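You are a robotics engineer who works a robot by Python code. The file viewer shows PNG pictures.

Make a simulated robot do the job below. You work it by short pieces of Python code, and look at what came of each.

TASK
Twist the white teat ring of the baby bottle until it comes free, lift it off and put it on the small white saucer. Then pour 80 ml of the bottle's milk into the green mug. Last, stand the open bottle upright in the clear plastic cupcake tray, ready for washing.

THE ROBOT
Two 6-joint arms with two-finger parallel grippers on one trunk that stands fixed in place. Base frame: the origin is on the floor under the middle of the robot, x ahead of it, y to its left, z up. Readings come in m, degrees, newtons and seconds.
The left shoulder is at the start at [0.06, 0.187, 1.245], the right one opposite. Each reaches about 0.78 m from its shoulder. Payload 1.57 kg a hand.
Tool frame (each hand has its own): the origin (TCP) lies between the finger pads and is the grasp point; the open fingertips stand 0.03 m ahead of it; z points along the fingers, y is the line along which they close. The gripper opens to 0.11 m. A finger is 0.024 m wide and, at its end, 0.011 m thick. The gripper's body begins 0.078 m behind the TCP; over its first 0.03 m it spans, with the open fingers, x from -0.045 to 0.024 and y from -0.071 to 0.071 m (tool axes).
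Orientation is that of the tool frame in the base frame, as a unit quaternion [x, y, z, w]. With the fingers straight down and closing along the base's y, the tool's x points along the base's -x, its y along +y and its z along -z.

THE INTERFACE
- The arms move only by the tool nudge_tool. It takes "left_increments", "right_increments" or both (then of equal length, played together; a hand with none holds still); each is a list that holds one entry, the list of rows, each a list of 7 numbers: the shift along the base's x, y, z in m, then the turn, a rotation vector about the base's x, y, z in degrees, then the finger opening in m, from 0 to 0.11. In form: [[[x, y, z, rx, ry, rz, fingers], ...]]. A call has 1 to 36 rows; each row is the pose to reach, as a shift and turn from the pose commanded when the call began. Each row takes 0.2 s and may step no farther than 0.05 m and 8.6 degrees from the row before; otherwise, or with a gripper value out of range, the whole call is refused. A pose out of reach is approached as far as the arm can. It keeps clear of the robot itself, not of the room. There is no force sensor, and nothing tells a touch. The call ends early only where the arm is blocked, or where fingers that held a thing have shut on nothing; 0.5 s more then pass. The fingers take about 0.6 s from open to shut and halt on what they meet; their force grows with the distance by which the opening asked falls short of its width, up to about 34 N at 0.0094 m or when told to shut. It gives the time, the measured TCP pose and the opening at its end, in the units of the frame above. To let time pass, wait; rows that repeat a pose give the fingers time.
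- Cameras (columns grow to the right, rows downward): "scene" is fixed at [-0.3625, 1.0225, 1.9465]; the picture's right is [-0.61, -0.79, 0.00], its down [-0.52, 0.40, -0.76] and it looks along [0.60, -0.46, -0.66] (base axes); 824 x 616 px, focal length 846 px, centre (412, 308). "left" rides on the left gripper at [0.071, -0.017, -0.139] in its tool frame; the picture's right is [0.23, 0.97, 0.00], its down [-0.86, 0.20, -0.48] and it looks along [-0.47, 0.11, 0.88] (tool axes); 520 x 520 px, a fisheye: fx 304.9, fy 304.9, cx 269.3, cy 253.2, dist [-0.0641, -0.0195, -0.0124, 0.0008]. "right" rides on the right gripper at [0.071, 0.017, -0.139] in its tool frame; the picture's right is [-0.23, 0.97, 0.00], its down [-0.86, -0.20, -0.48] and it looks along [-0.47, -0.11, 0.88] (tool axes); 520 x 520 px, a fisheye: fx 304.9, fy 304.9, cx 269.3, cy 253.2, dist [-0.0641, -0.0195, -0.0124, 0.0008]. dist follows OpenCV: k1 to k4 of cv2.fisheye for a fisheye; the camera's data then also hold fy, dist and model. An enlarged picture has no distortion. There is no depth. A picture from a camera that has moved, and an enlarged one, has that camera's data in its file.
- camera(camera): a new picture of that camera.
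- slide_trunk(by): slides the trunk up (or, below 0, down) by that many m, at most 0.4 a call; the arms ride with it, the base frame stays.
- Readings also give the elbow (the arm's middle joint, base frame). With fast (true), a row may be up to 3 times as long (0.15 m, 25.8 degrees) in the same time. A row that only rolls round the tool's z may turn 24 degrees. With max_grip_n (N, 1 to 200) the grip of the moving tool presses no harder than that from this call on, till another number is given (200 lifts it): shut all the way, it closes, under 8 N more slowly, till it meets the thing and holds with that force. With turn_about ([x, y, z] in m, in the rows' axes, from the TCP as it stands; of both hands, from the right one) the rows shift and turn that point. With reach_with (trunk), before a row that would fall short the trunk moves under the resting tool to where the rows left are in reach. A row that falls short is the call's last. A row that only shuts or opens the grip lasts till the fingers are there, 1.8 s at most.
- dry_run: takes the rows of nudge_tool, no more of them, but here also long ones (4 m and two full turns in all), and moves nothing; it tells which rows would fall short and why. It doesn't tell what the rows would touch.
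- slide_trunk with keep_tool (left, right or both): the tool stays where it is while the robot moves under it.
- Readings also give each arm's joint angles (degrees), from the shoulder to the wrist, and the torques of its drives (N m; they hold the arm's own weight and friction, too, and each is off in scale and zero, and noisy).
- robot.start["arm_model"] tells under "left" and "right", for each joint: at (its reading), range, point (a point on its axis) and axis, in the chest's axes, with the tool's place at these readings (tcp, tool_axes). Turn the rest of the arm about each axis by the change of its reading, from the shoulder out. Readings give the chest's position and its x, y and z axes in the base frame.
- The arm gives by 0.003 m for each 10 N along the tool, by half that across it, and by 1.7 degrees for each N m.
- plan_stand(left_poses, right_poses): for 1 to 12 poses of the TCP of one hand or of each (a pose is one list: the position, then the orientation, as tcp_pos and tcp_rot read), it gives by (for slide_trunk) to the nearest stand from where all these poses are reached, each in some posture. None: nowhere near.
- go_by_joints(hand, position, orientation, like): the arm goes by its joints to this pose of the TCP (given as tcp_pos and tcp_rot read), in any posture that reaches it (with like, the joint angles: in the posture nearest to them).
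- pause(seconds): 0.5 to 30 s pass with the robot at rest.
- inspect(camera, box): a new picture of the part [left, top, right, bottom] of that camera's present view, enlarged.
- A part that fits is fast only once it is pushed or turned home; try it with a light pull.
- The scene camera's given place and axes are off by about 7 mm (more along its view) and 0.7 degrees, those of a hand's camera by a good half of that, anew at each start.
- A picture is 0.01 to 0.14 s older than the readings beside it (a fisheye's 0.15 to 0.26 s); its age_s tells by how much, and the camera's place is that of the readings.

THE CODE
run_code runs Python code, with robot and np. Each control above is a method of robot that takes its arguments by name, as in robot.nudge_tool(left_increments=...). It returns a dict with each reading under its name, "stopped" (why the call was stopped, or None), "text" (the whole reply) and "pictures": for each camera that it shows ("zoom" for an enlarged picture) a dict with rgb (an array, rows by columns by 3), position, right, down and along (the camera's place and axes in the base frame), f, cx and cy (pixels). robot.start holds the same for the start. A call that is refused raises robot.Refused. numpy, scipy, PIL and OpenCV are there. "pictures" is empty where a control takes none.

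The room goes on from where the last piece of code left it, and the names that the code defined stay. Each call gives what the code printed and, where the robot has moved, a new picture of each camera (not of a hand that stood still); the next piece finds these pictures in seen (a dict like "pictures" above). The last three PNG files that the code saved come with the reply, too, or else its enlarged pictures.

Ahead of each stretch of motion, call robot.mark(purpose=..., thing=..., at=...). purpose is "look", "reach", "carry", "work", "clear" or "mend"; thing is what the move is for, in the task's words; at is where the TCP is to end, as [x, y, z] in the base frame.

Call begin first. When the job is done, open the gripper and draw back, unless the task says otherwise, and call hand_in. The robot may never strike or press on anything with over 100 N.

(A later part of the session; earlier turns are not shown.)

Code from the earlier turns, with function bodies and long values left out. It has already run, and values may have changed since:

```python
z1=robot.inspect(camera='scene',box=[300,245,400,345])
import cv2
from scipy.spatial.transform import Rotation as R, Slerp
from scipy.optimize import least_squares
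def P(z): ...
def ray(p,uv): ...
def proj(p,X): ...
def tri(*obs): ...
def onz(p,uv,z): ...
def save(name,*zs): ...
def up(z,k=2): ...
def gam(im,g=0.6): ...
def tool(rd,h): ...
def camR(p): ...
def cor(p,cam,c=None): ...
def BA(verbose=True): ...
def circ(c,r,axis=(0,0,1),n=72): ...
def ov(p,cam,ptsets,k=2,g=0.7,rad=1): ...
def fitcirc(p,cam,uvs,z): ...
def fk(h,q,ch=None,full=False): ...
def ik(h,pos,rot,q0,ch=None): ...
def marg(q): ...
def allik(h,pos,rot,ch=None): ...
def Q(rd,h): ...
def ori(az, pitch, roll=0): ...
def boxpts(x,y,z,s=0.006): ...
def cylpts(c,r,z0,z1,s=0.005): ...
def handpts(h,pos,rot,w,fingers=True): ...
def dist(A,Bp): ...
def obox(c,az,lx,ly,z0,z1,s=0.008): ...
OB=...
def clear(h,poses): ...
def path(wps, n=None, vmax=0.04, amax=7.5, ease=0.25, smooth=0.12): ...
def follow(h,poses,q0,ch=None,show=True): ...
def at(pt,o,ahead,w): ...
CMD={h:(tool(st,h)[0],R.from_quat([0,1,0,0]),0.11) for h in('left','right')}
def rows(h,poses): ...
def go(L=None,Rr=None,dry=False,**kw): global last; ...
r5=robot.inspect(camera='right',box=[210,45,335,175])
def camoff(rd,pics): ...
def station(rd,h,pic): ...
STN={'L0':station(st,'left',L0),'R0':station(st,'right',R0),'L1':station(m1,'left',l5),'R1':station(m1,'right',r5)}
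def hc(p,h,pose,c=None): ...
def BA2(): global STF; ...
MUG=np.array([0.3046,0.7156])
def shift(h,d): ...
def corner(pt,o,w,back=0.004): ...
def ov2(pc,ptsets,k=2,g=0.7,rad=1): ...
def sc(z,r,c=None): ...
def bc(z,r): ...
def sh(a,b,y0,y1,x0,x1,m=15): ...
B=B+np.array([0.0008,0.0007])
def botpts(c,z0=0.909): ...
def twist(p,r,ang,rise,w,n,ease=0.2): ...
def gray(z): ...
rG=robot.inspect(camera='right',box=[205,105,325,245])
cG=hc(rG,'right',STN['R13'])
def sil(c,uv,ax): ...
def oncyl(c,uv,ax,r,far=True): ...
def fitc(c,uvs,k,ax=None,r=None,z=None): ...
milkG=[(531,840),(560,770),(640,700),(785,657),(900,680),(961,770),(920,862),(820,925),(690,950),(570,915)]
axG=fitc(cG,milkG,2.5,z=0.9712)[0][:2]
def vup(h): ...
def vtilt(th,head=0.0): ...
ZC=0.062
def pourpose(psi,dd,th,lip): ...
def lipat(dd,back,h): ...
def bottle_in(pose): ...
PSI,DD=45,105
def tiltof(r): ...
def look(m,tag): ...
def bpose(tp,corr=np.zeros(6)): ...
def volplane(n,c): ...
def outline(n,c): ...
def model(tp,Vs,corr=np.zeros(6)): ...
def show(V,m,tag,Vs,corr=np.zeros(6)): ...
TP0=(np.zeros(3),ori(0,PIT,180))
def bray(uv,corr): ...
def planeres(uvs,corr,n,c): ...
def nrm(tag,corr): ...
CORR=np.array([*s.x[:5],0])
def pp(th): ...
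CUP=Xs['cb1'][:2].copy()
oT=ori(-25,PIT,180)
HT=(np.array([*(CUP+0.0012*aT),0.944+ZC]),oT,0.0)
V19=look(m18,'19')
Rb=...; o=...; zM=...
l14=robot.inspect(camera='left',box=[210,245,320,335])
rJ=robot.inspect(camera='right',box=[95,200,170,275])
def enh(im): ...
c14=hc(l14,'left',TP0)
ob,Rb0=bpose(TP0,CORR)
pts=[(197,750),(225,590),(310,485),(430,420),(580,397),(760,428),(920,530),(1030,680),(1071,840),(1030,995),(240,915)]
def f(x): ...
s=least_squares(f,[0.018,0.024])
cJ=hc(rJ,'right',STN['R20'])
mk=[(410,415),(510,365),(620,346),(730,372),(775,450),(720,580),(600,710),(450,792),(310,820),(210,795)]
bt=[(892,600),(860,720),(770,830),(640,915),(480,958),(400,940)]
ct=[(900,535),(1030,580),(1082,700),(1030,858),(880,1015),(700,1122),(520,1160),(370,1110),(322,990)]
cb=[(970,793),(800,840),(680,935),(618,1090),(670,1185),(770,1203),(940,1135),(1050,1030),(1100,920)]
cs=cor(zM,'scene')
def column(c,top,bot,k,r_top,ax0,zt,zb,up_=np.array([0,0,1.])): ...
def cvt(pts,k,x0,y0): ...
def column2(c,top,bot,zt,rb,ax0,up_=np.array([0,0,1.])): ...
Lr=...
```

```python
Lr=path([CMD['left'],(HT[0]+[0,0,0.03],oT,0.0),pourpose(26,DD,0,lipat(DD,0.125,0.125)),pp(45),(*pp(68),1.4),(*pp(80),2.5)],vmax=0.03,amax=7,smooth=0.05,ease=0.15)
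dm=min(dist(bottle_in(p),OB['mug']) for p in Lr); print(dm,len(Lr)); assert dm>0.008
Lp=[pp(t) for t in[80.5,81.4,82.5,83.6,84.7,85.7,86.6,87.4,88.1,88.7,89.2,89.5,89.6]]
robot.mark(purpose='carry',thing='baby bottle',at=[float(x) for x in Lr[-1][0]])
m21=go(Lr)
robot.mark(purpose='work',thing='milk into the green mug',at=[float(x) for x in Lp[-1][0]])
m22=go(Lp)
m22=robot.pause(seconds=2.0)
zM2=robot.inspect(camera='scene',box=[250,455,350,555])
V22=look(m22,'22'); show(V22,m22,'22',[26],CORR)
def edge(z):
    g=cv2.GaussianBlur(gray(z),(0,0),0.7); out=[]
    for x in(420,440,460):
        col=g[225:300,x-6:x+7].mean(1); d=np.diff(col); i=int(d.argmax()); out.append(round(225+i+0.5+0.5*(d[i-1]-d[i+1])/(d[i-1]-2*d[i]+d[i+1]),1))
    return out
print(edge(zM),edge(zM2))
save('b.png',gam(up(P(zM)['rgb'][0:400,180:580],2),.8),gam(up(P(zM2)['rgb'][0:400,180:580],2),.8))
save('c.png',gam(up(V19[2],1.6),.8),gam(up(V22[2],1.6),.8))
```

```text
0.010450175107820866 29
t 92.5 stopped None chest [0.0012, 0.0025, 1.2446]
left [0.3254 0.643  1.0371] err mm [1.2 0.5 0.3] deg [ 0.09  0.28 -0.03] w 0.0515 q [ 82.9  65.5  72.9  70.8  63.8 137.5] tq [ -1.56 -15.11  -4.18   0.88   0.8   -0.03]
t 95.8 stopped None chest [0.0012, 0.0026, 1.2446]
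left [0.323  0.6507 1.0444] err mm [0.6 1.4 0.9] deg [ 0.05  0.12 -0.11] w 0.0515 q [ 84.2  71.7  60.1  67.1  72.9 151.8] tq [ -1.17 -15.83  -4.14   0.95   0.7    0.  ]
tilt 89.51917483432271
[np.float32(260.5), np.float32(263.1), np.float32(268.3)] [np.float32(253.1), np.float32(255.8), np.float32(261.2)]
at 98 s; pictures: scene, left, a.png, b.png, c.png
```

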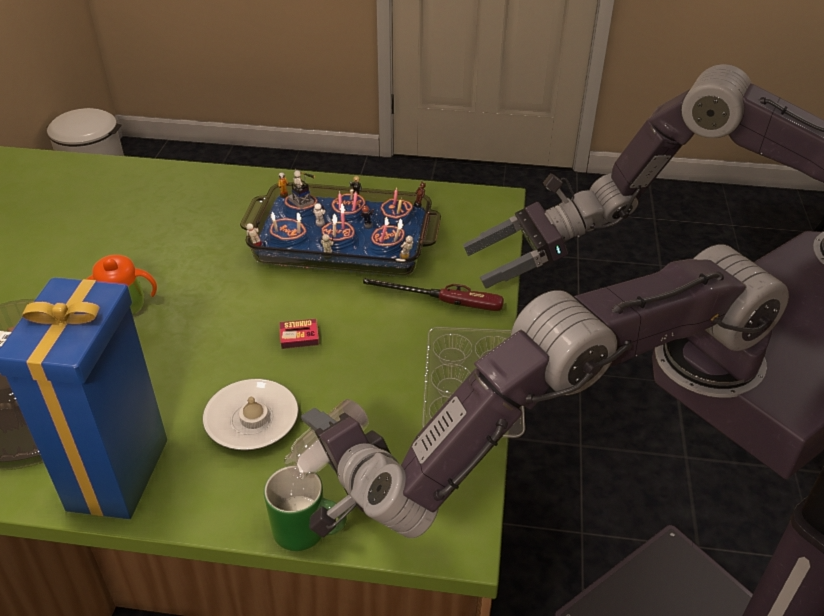

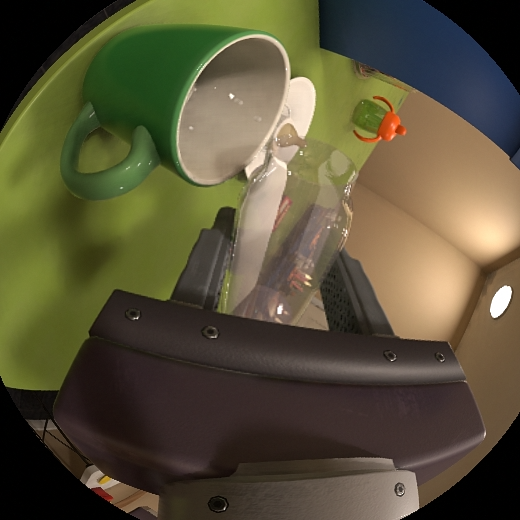

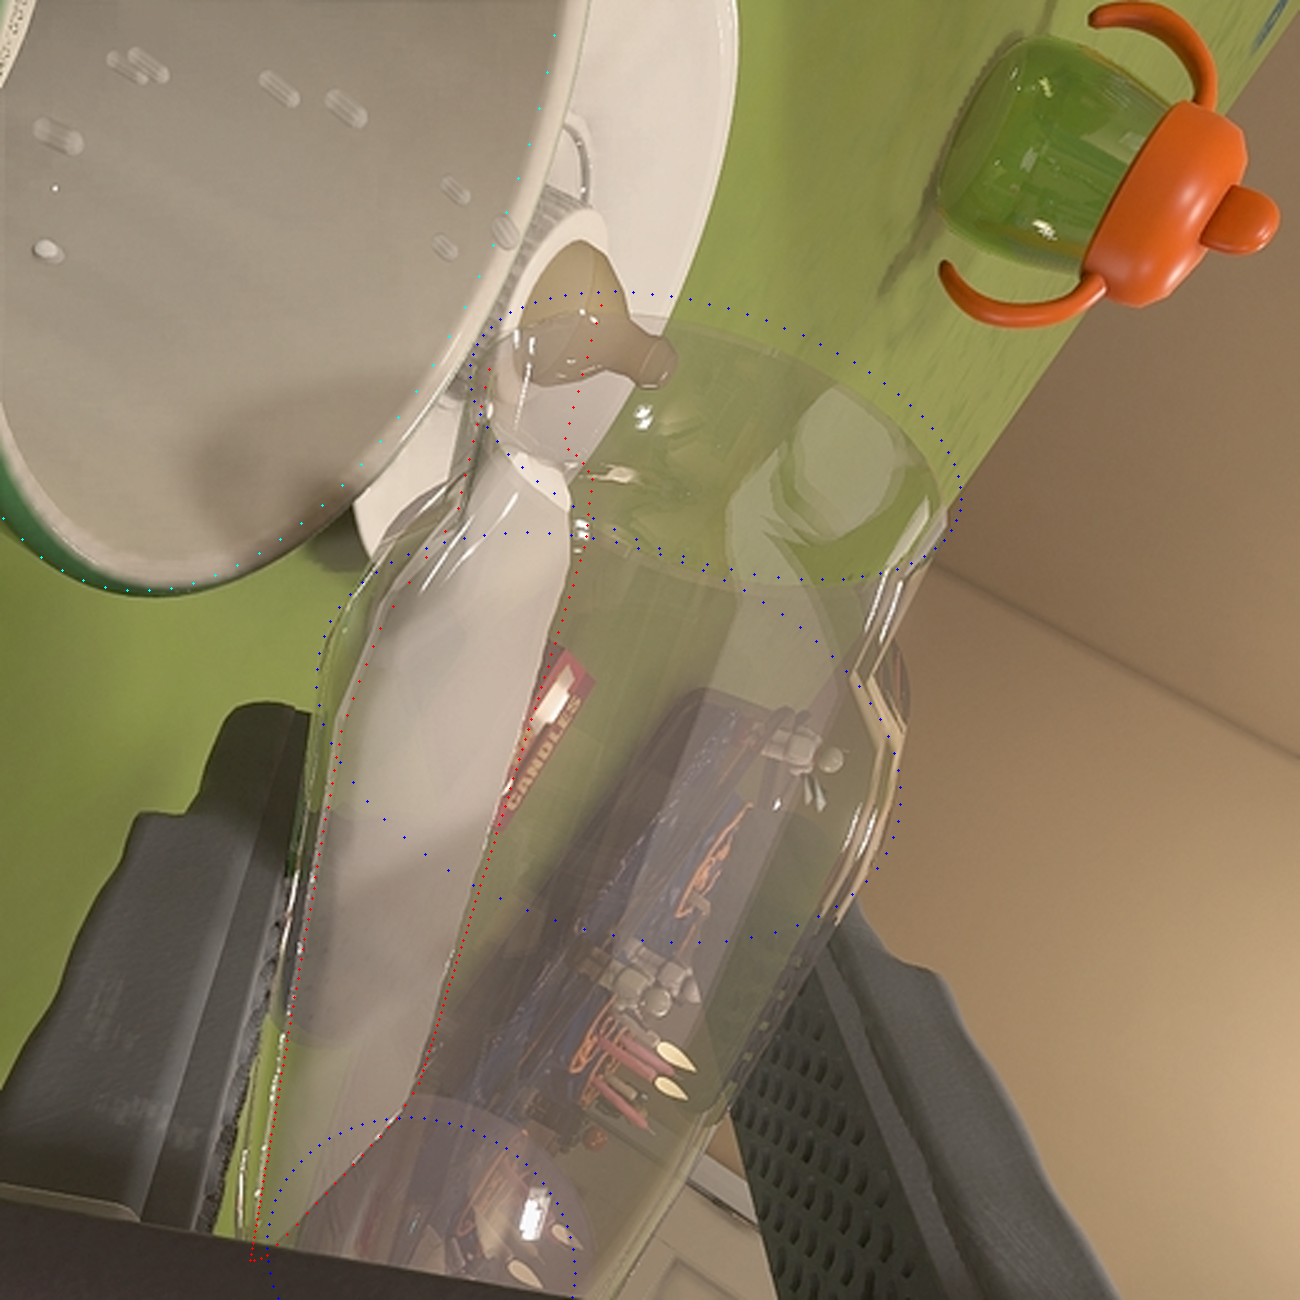

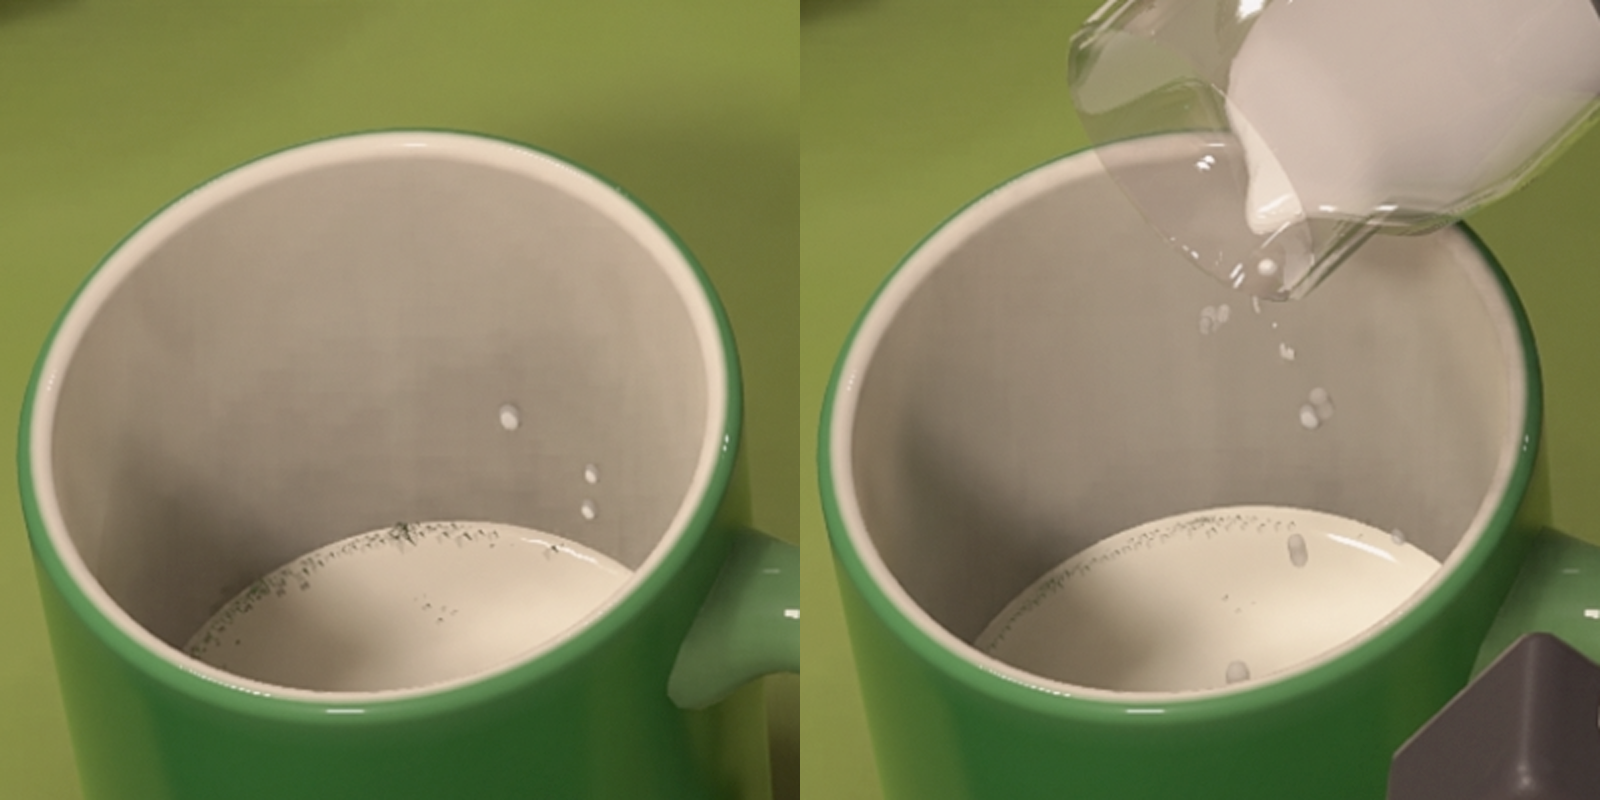

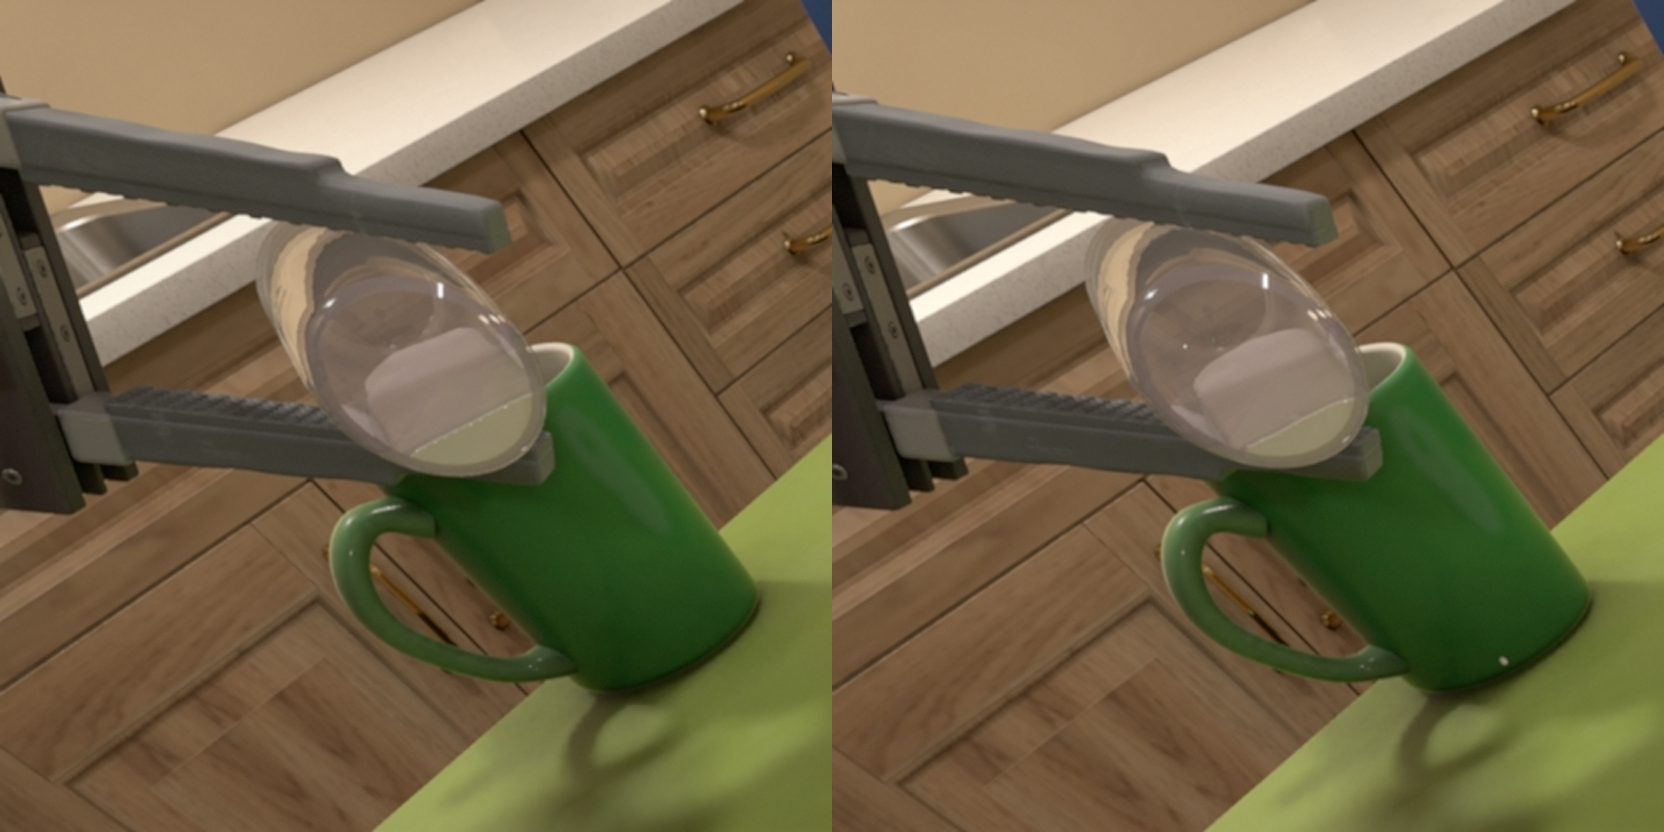

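```python
oT2=R.from_euler('x',0.5,degrees=True)*oT
HT=(np.array([CUP[0],CUP[1]-0.0005,0.936+ZC]),oT2,0.0)
Lq=path([CMD['left'],(*pp(75),1.3),(*pp(68),1.2),pp(45),pourpose(26,DD,0,lipat(DD,0.125,0.125)),(HT[0]+[0,0,0.035],oT2,0.0),(*HT,1.5)],vmax=0.03,amax=7,smooth=0.05,ease=0.15)
robot.mark(purpose='carry',thing='open baby bottle',at=[float(HT[0][0]),float(HT[0][1]),0.912+ZC])
m23=go(Lq)
l15=robot.inspect(camera='left',box=[210,245,320,335])
rK=robot.inspect(camera='right',box=[95,200,170,275])
zM3=robot.inspect(camera='scene',box=[250,455,350,555])
STN['L23']=station(m23,'left',l15); STN['R23']=station(m23,'right',rK)
print(edge(zM),edge(zM3),bpose(STN['L23'],CORR)[0])
save('a.png',enh(up(l15,2.5))); save('b.png',enh(up(rK,2.5))); save('c.png',gam(up(zM3,1.5),.8))
```

```text
t 104.2 stopped None chest [0.0028, 0.0023, 1.2448]
left [0.3912 0.3663 0.9994] err mm [ 0.4 -0.   1.4] deg [-0.35 -0.28  0.33] w 0.0516 q [ 65.8  65.1 116.7  90.2  70.1  -2.3] tq [-1.430e+00 -1.203e+01 -9.000e-01  8.000e-02  1.220e+00  1.000e-02]
[np.float32(260.5), np.float32(263.1), np.float32(268.3)] [np.float32(256.8), np.float32(259.4), np.float32(264.3)] [0.38887613 0.36675709 0.9387421 ]
at 104 s; pictures: scene, left, a.png, b.png, c.png
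```

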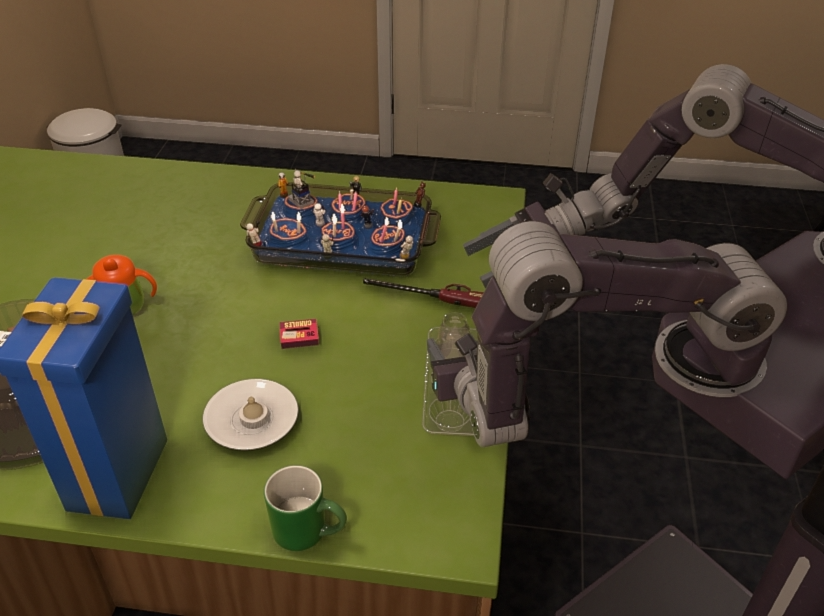

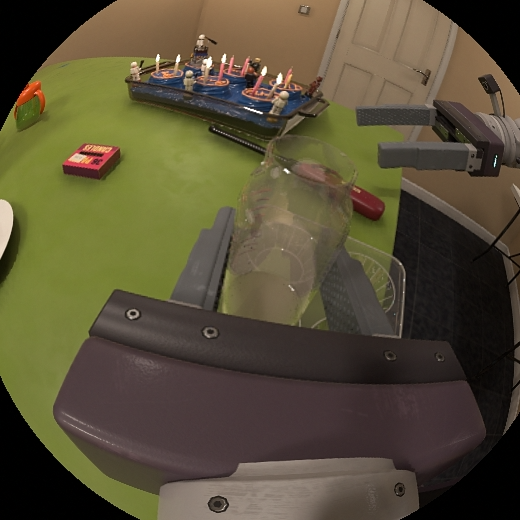

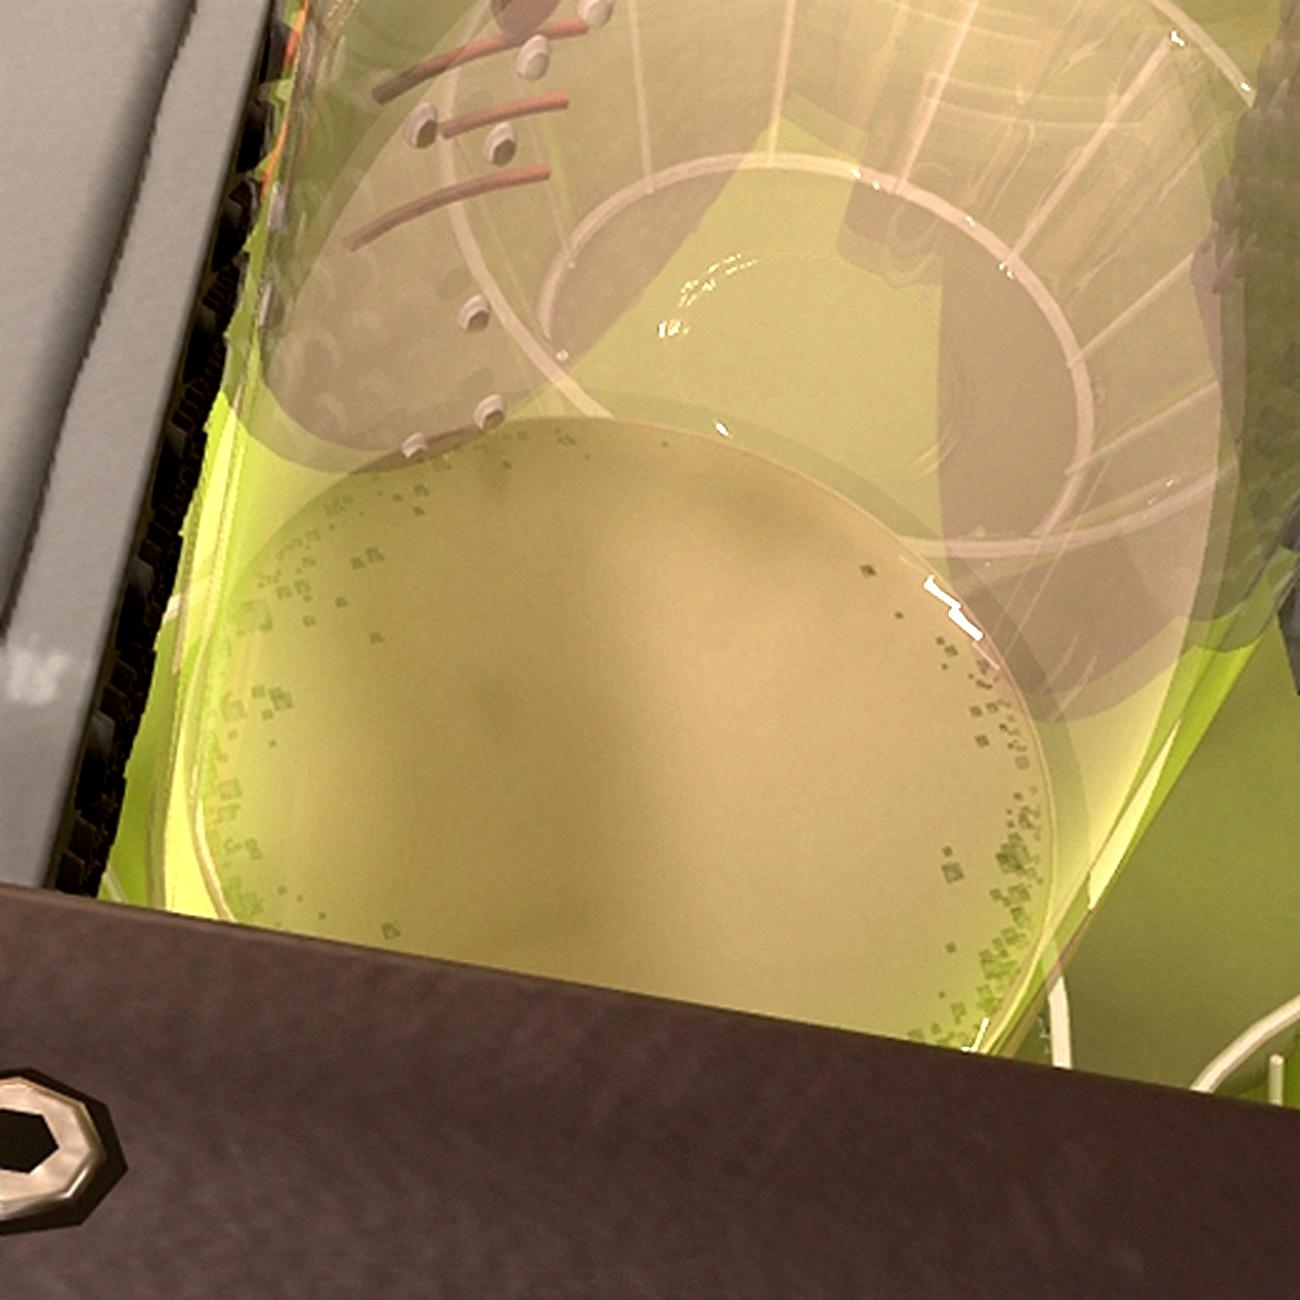

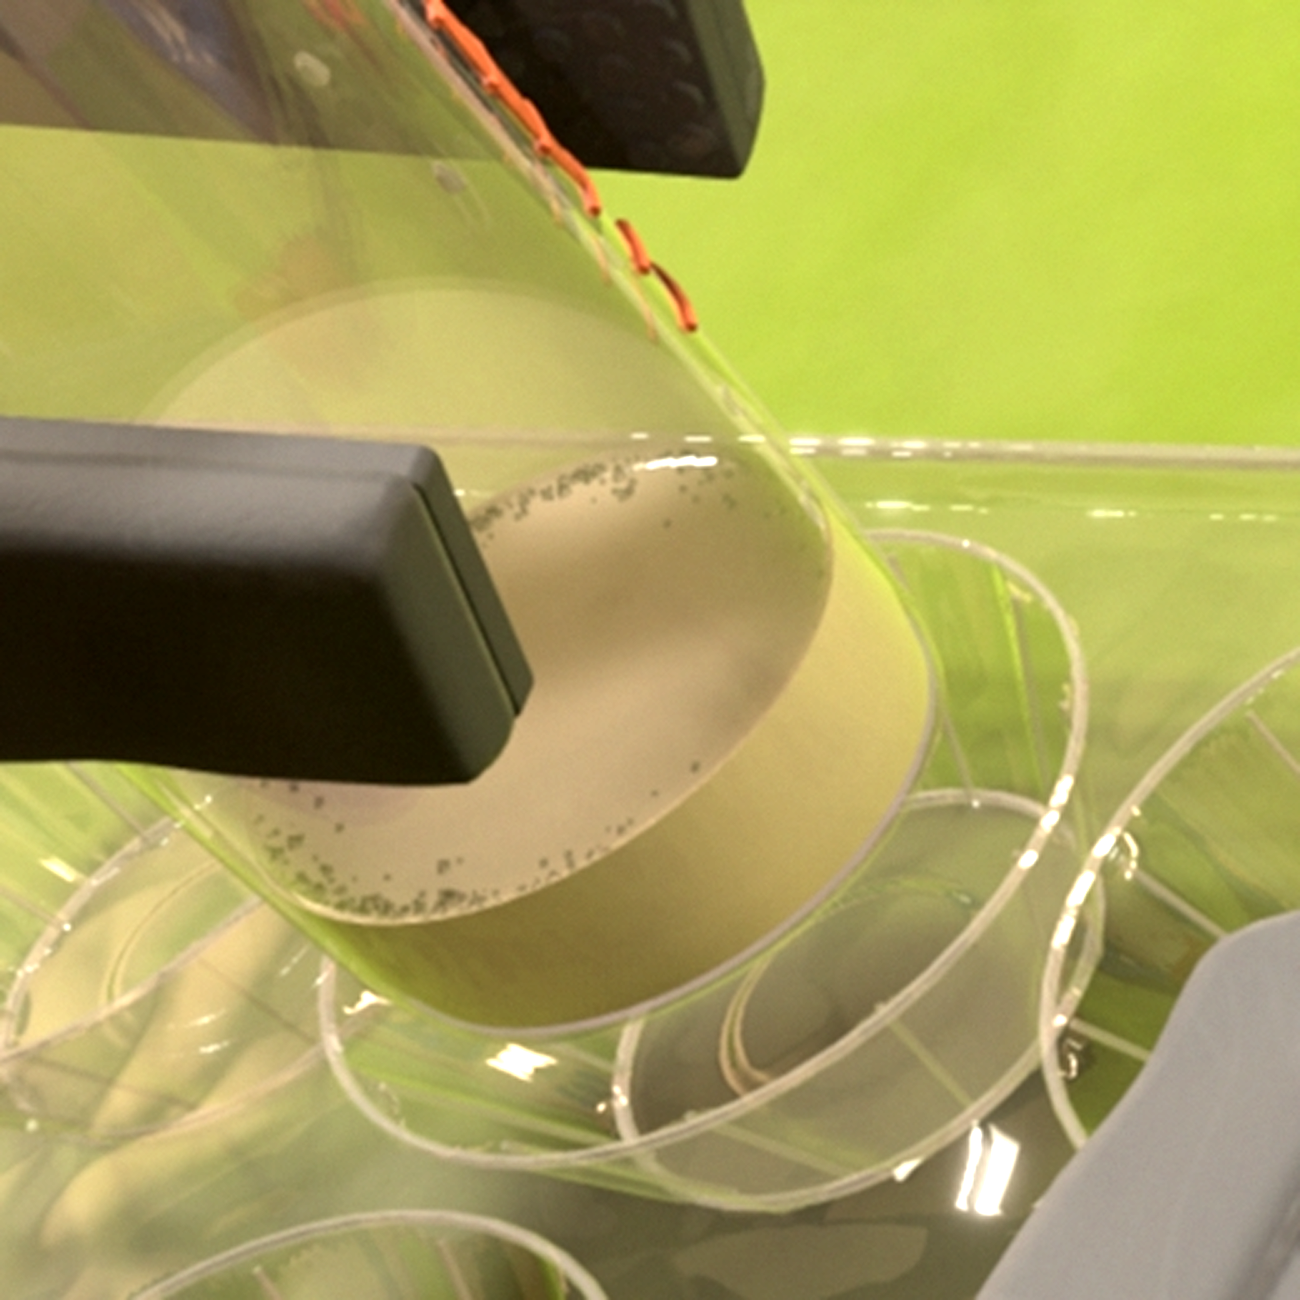

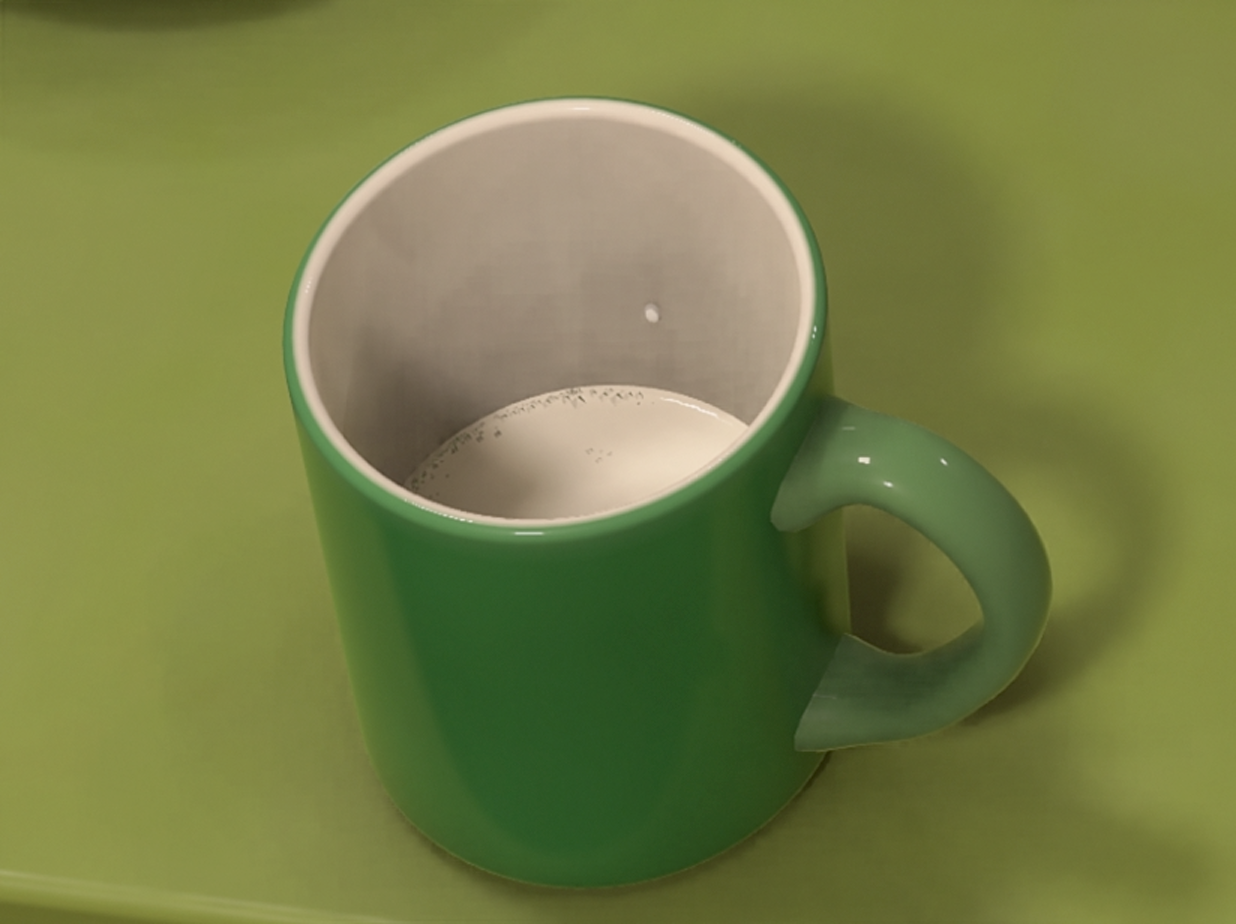

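```python
p0,r0,_=CMD['left']
Ls=path([CMD['left'],(np.array([p0[0]+0.0005,p0[1],0.9755]),r0,0.0)],n=6,ease=0.4)
robot.mark(purpose='carry',thing='open baby bottle',at=[float(x) for x in Ls[-1][0]])
m24=go(Ls)
rK=robot.inspect(camera='right',box=[95,200,170,275])
save('b.png',enh(up(rK,2.5)))
```

```text
t 105.6 stopped None chest [-0.0001, 0.0006, 1.2451]
left [0.3915 0.3664 0.9824] err mm [0.2 0.1 6.9] deg [-0.29 -0.62  0.14] w 0.0516 q [ 65.8  69.  113.7  90.7  70.5  -3.5] tq [-0.57 -5.55 -0.21 -0.03 -3.13 -0.05]
at 106 s; pictures: scene, left, b.png
```

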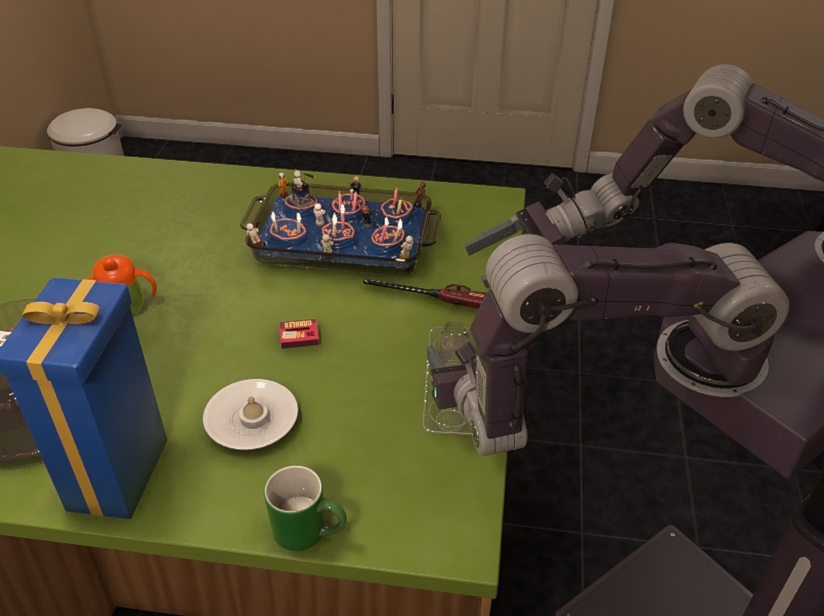

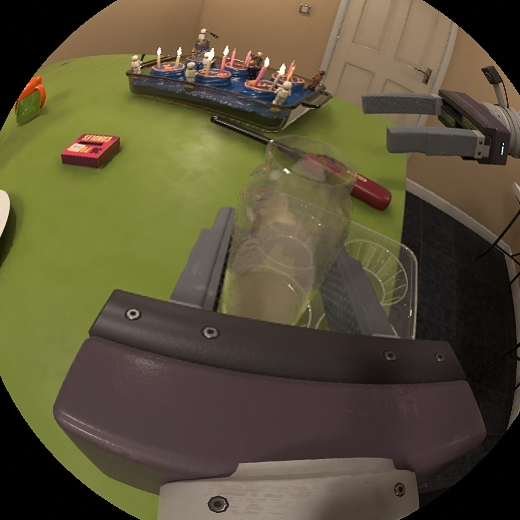

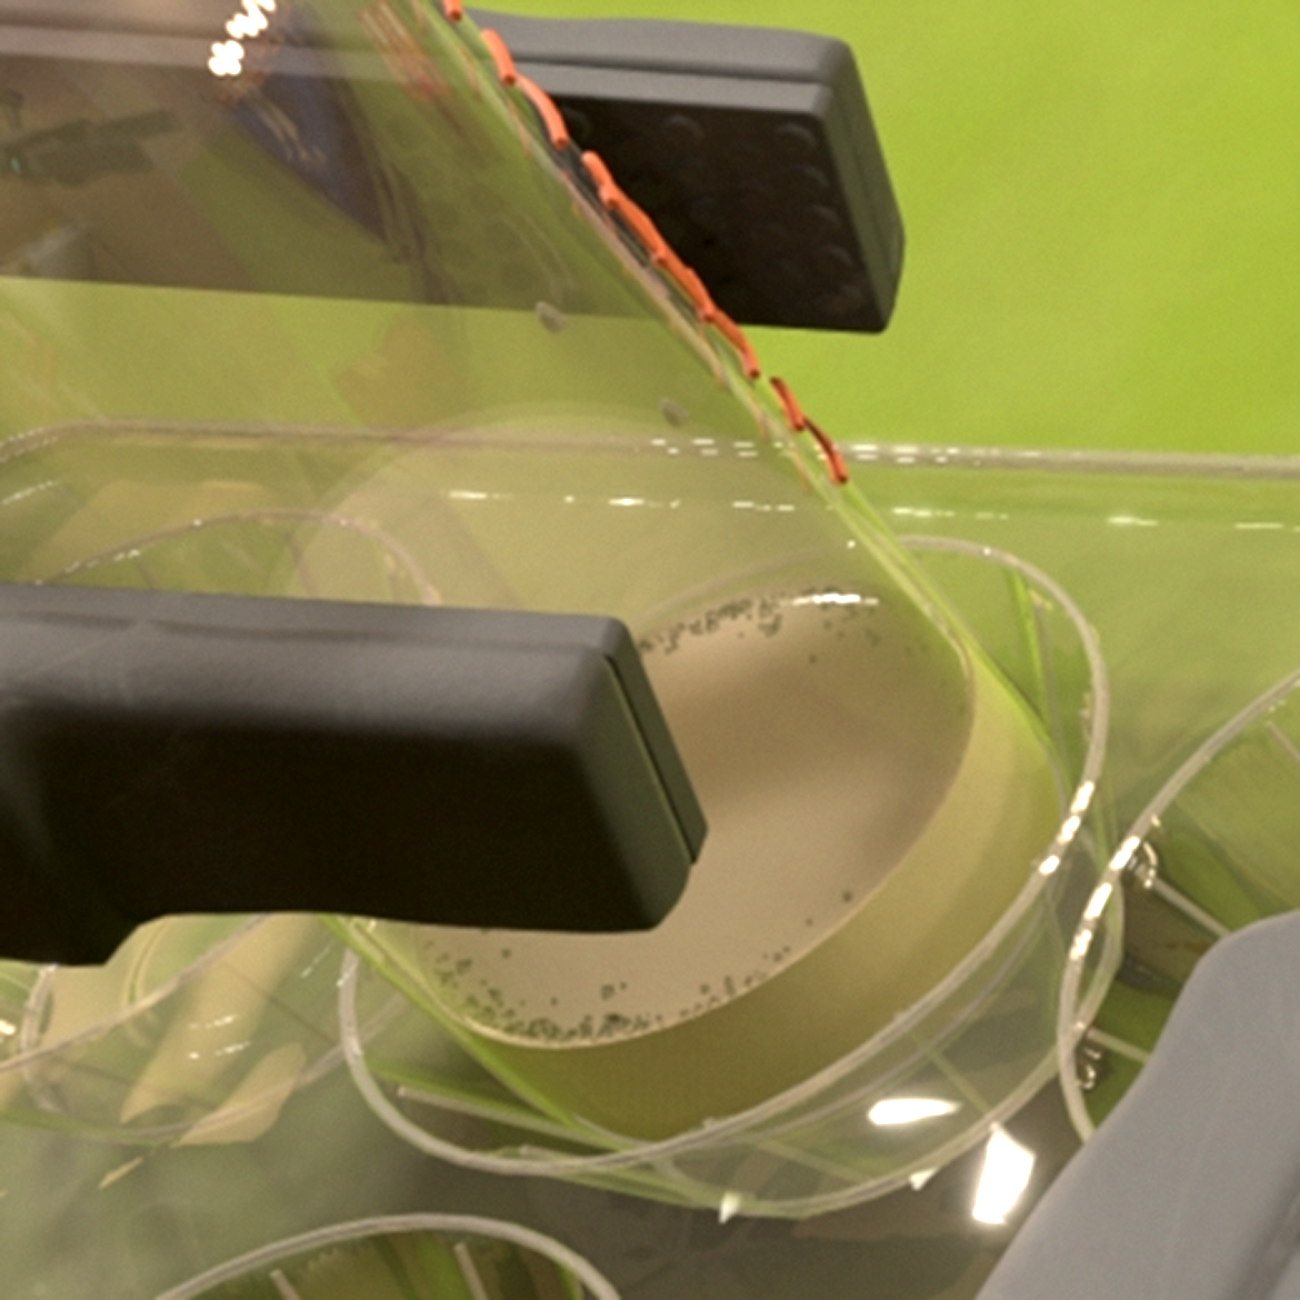

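```python
p0,r0,_=CMD['left']; p1=p0+[0,0,0.0052]
Lt=path([CMD['left'],(p1,r0,0.0)],n=3,ease=0.4)+[(p1,r0,0.062)]
robot.mark(purpose='clear',thing='open baby bottle',at=[float(x) for x in p1])
m25=go(Lt)
rL=robot.inspect(camera='right',box=[30,150,190,310])
l16=robot.inspect(camera='left',box=[190,100,400,320])
z13=robot.inspect(camera='scene',box=[400,295,500,395])
STN['L25']=station(m25,'left',l16); STN['R25']=station(m25,'right',rL)
ms=[circ([*CUP,0.9205+0.1246],0.0185),circ([*CUP,0.9205],0.022),np.vstack([circ([*CUP,0.9328],0.0342),circ([*CUP,0.9109],0.0225)])]
save('a.png',ov2(hc(l16,'left',STN['L25']),ms,2,.8)); save('b.png',ov2(hc(rL,'right',STN['R25']),ms,2.5,.8)); save('c.png',ov2(cor(z13,'scene'),ms,1.5,.8))
```

```text
t 107.0 stopped None chest [0.001, 0.0026, 1.2438]
left [0.3921 0.3668 0.9823] err mm [0.8 0.5 1.6] deg [-0.19  0.11  0.24] w 0.0614 q [ 65.6  68.3 114.5  90.9  69.7  -3.4] tq [-1.21e+00 -1.22e+01 -3.30e-01 -1.00e-02  1.14e+00 -6.00e-02]
at 107 s; pictures: scene, left, a.png, b.png, c.png
```

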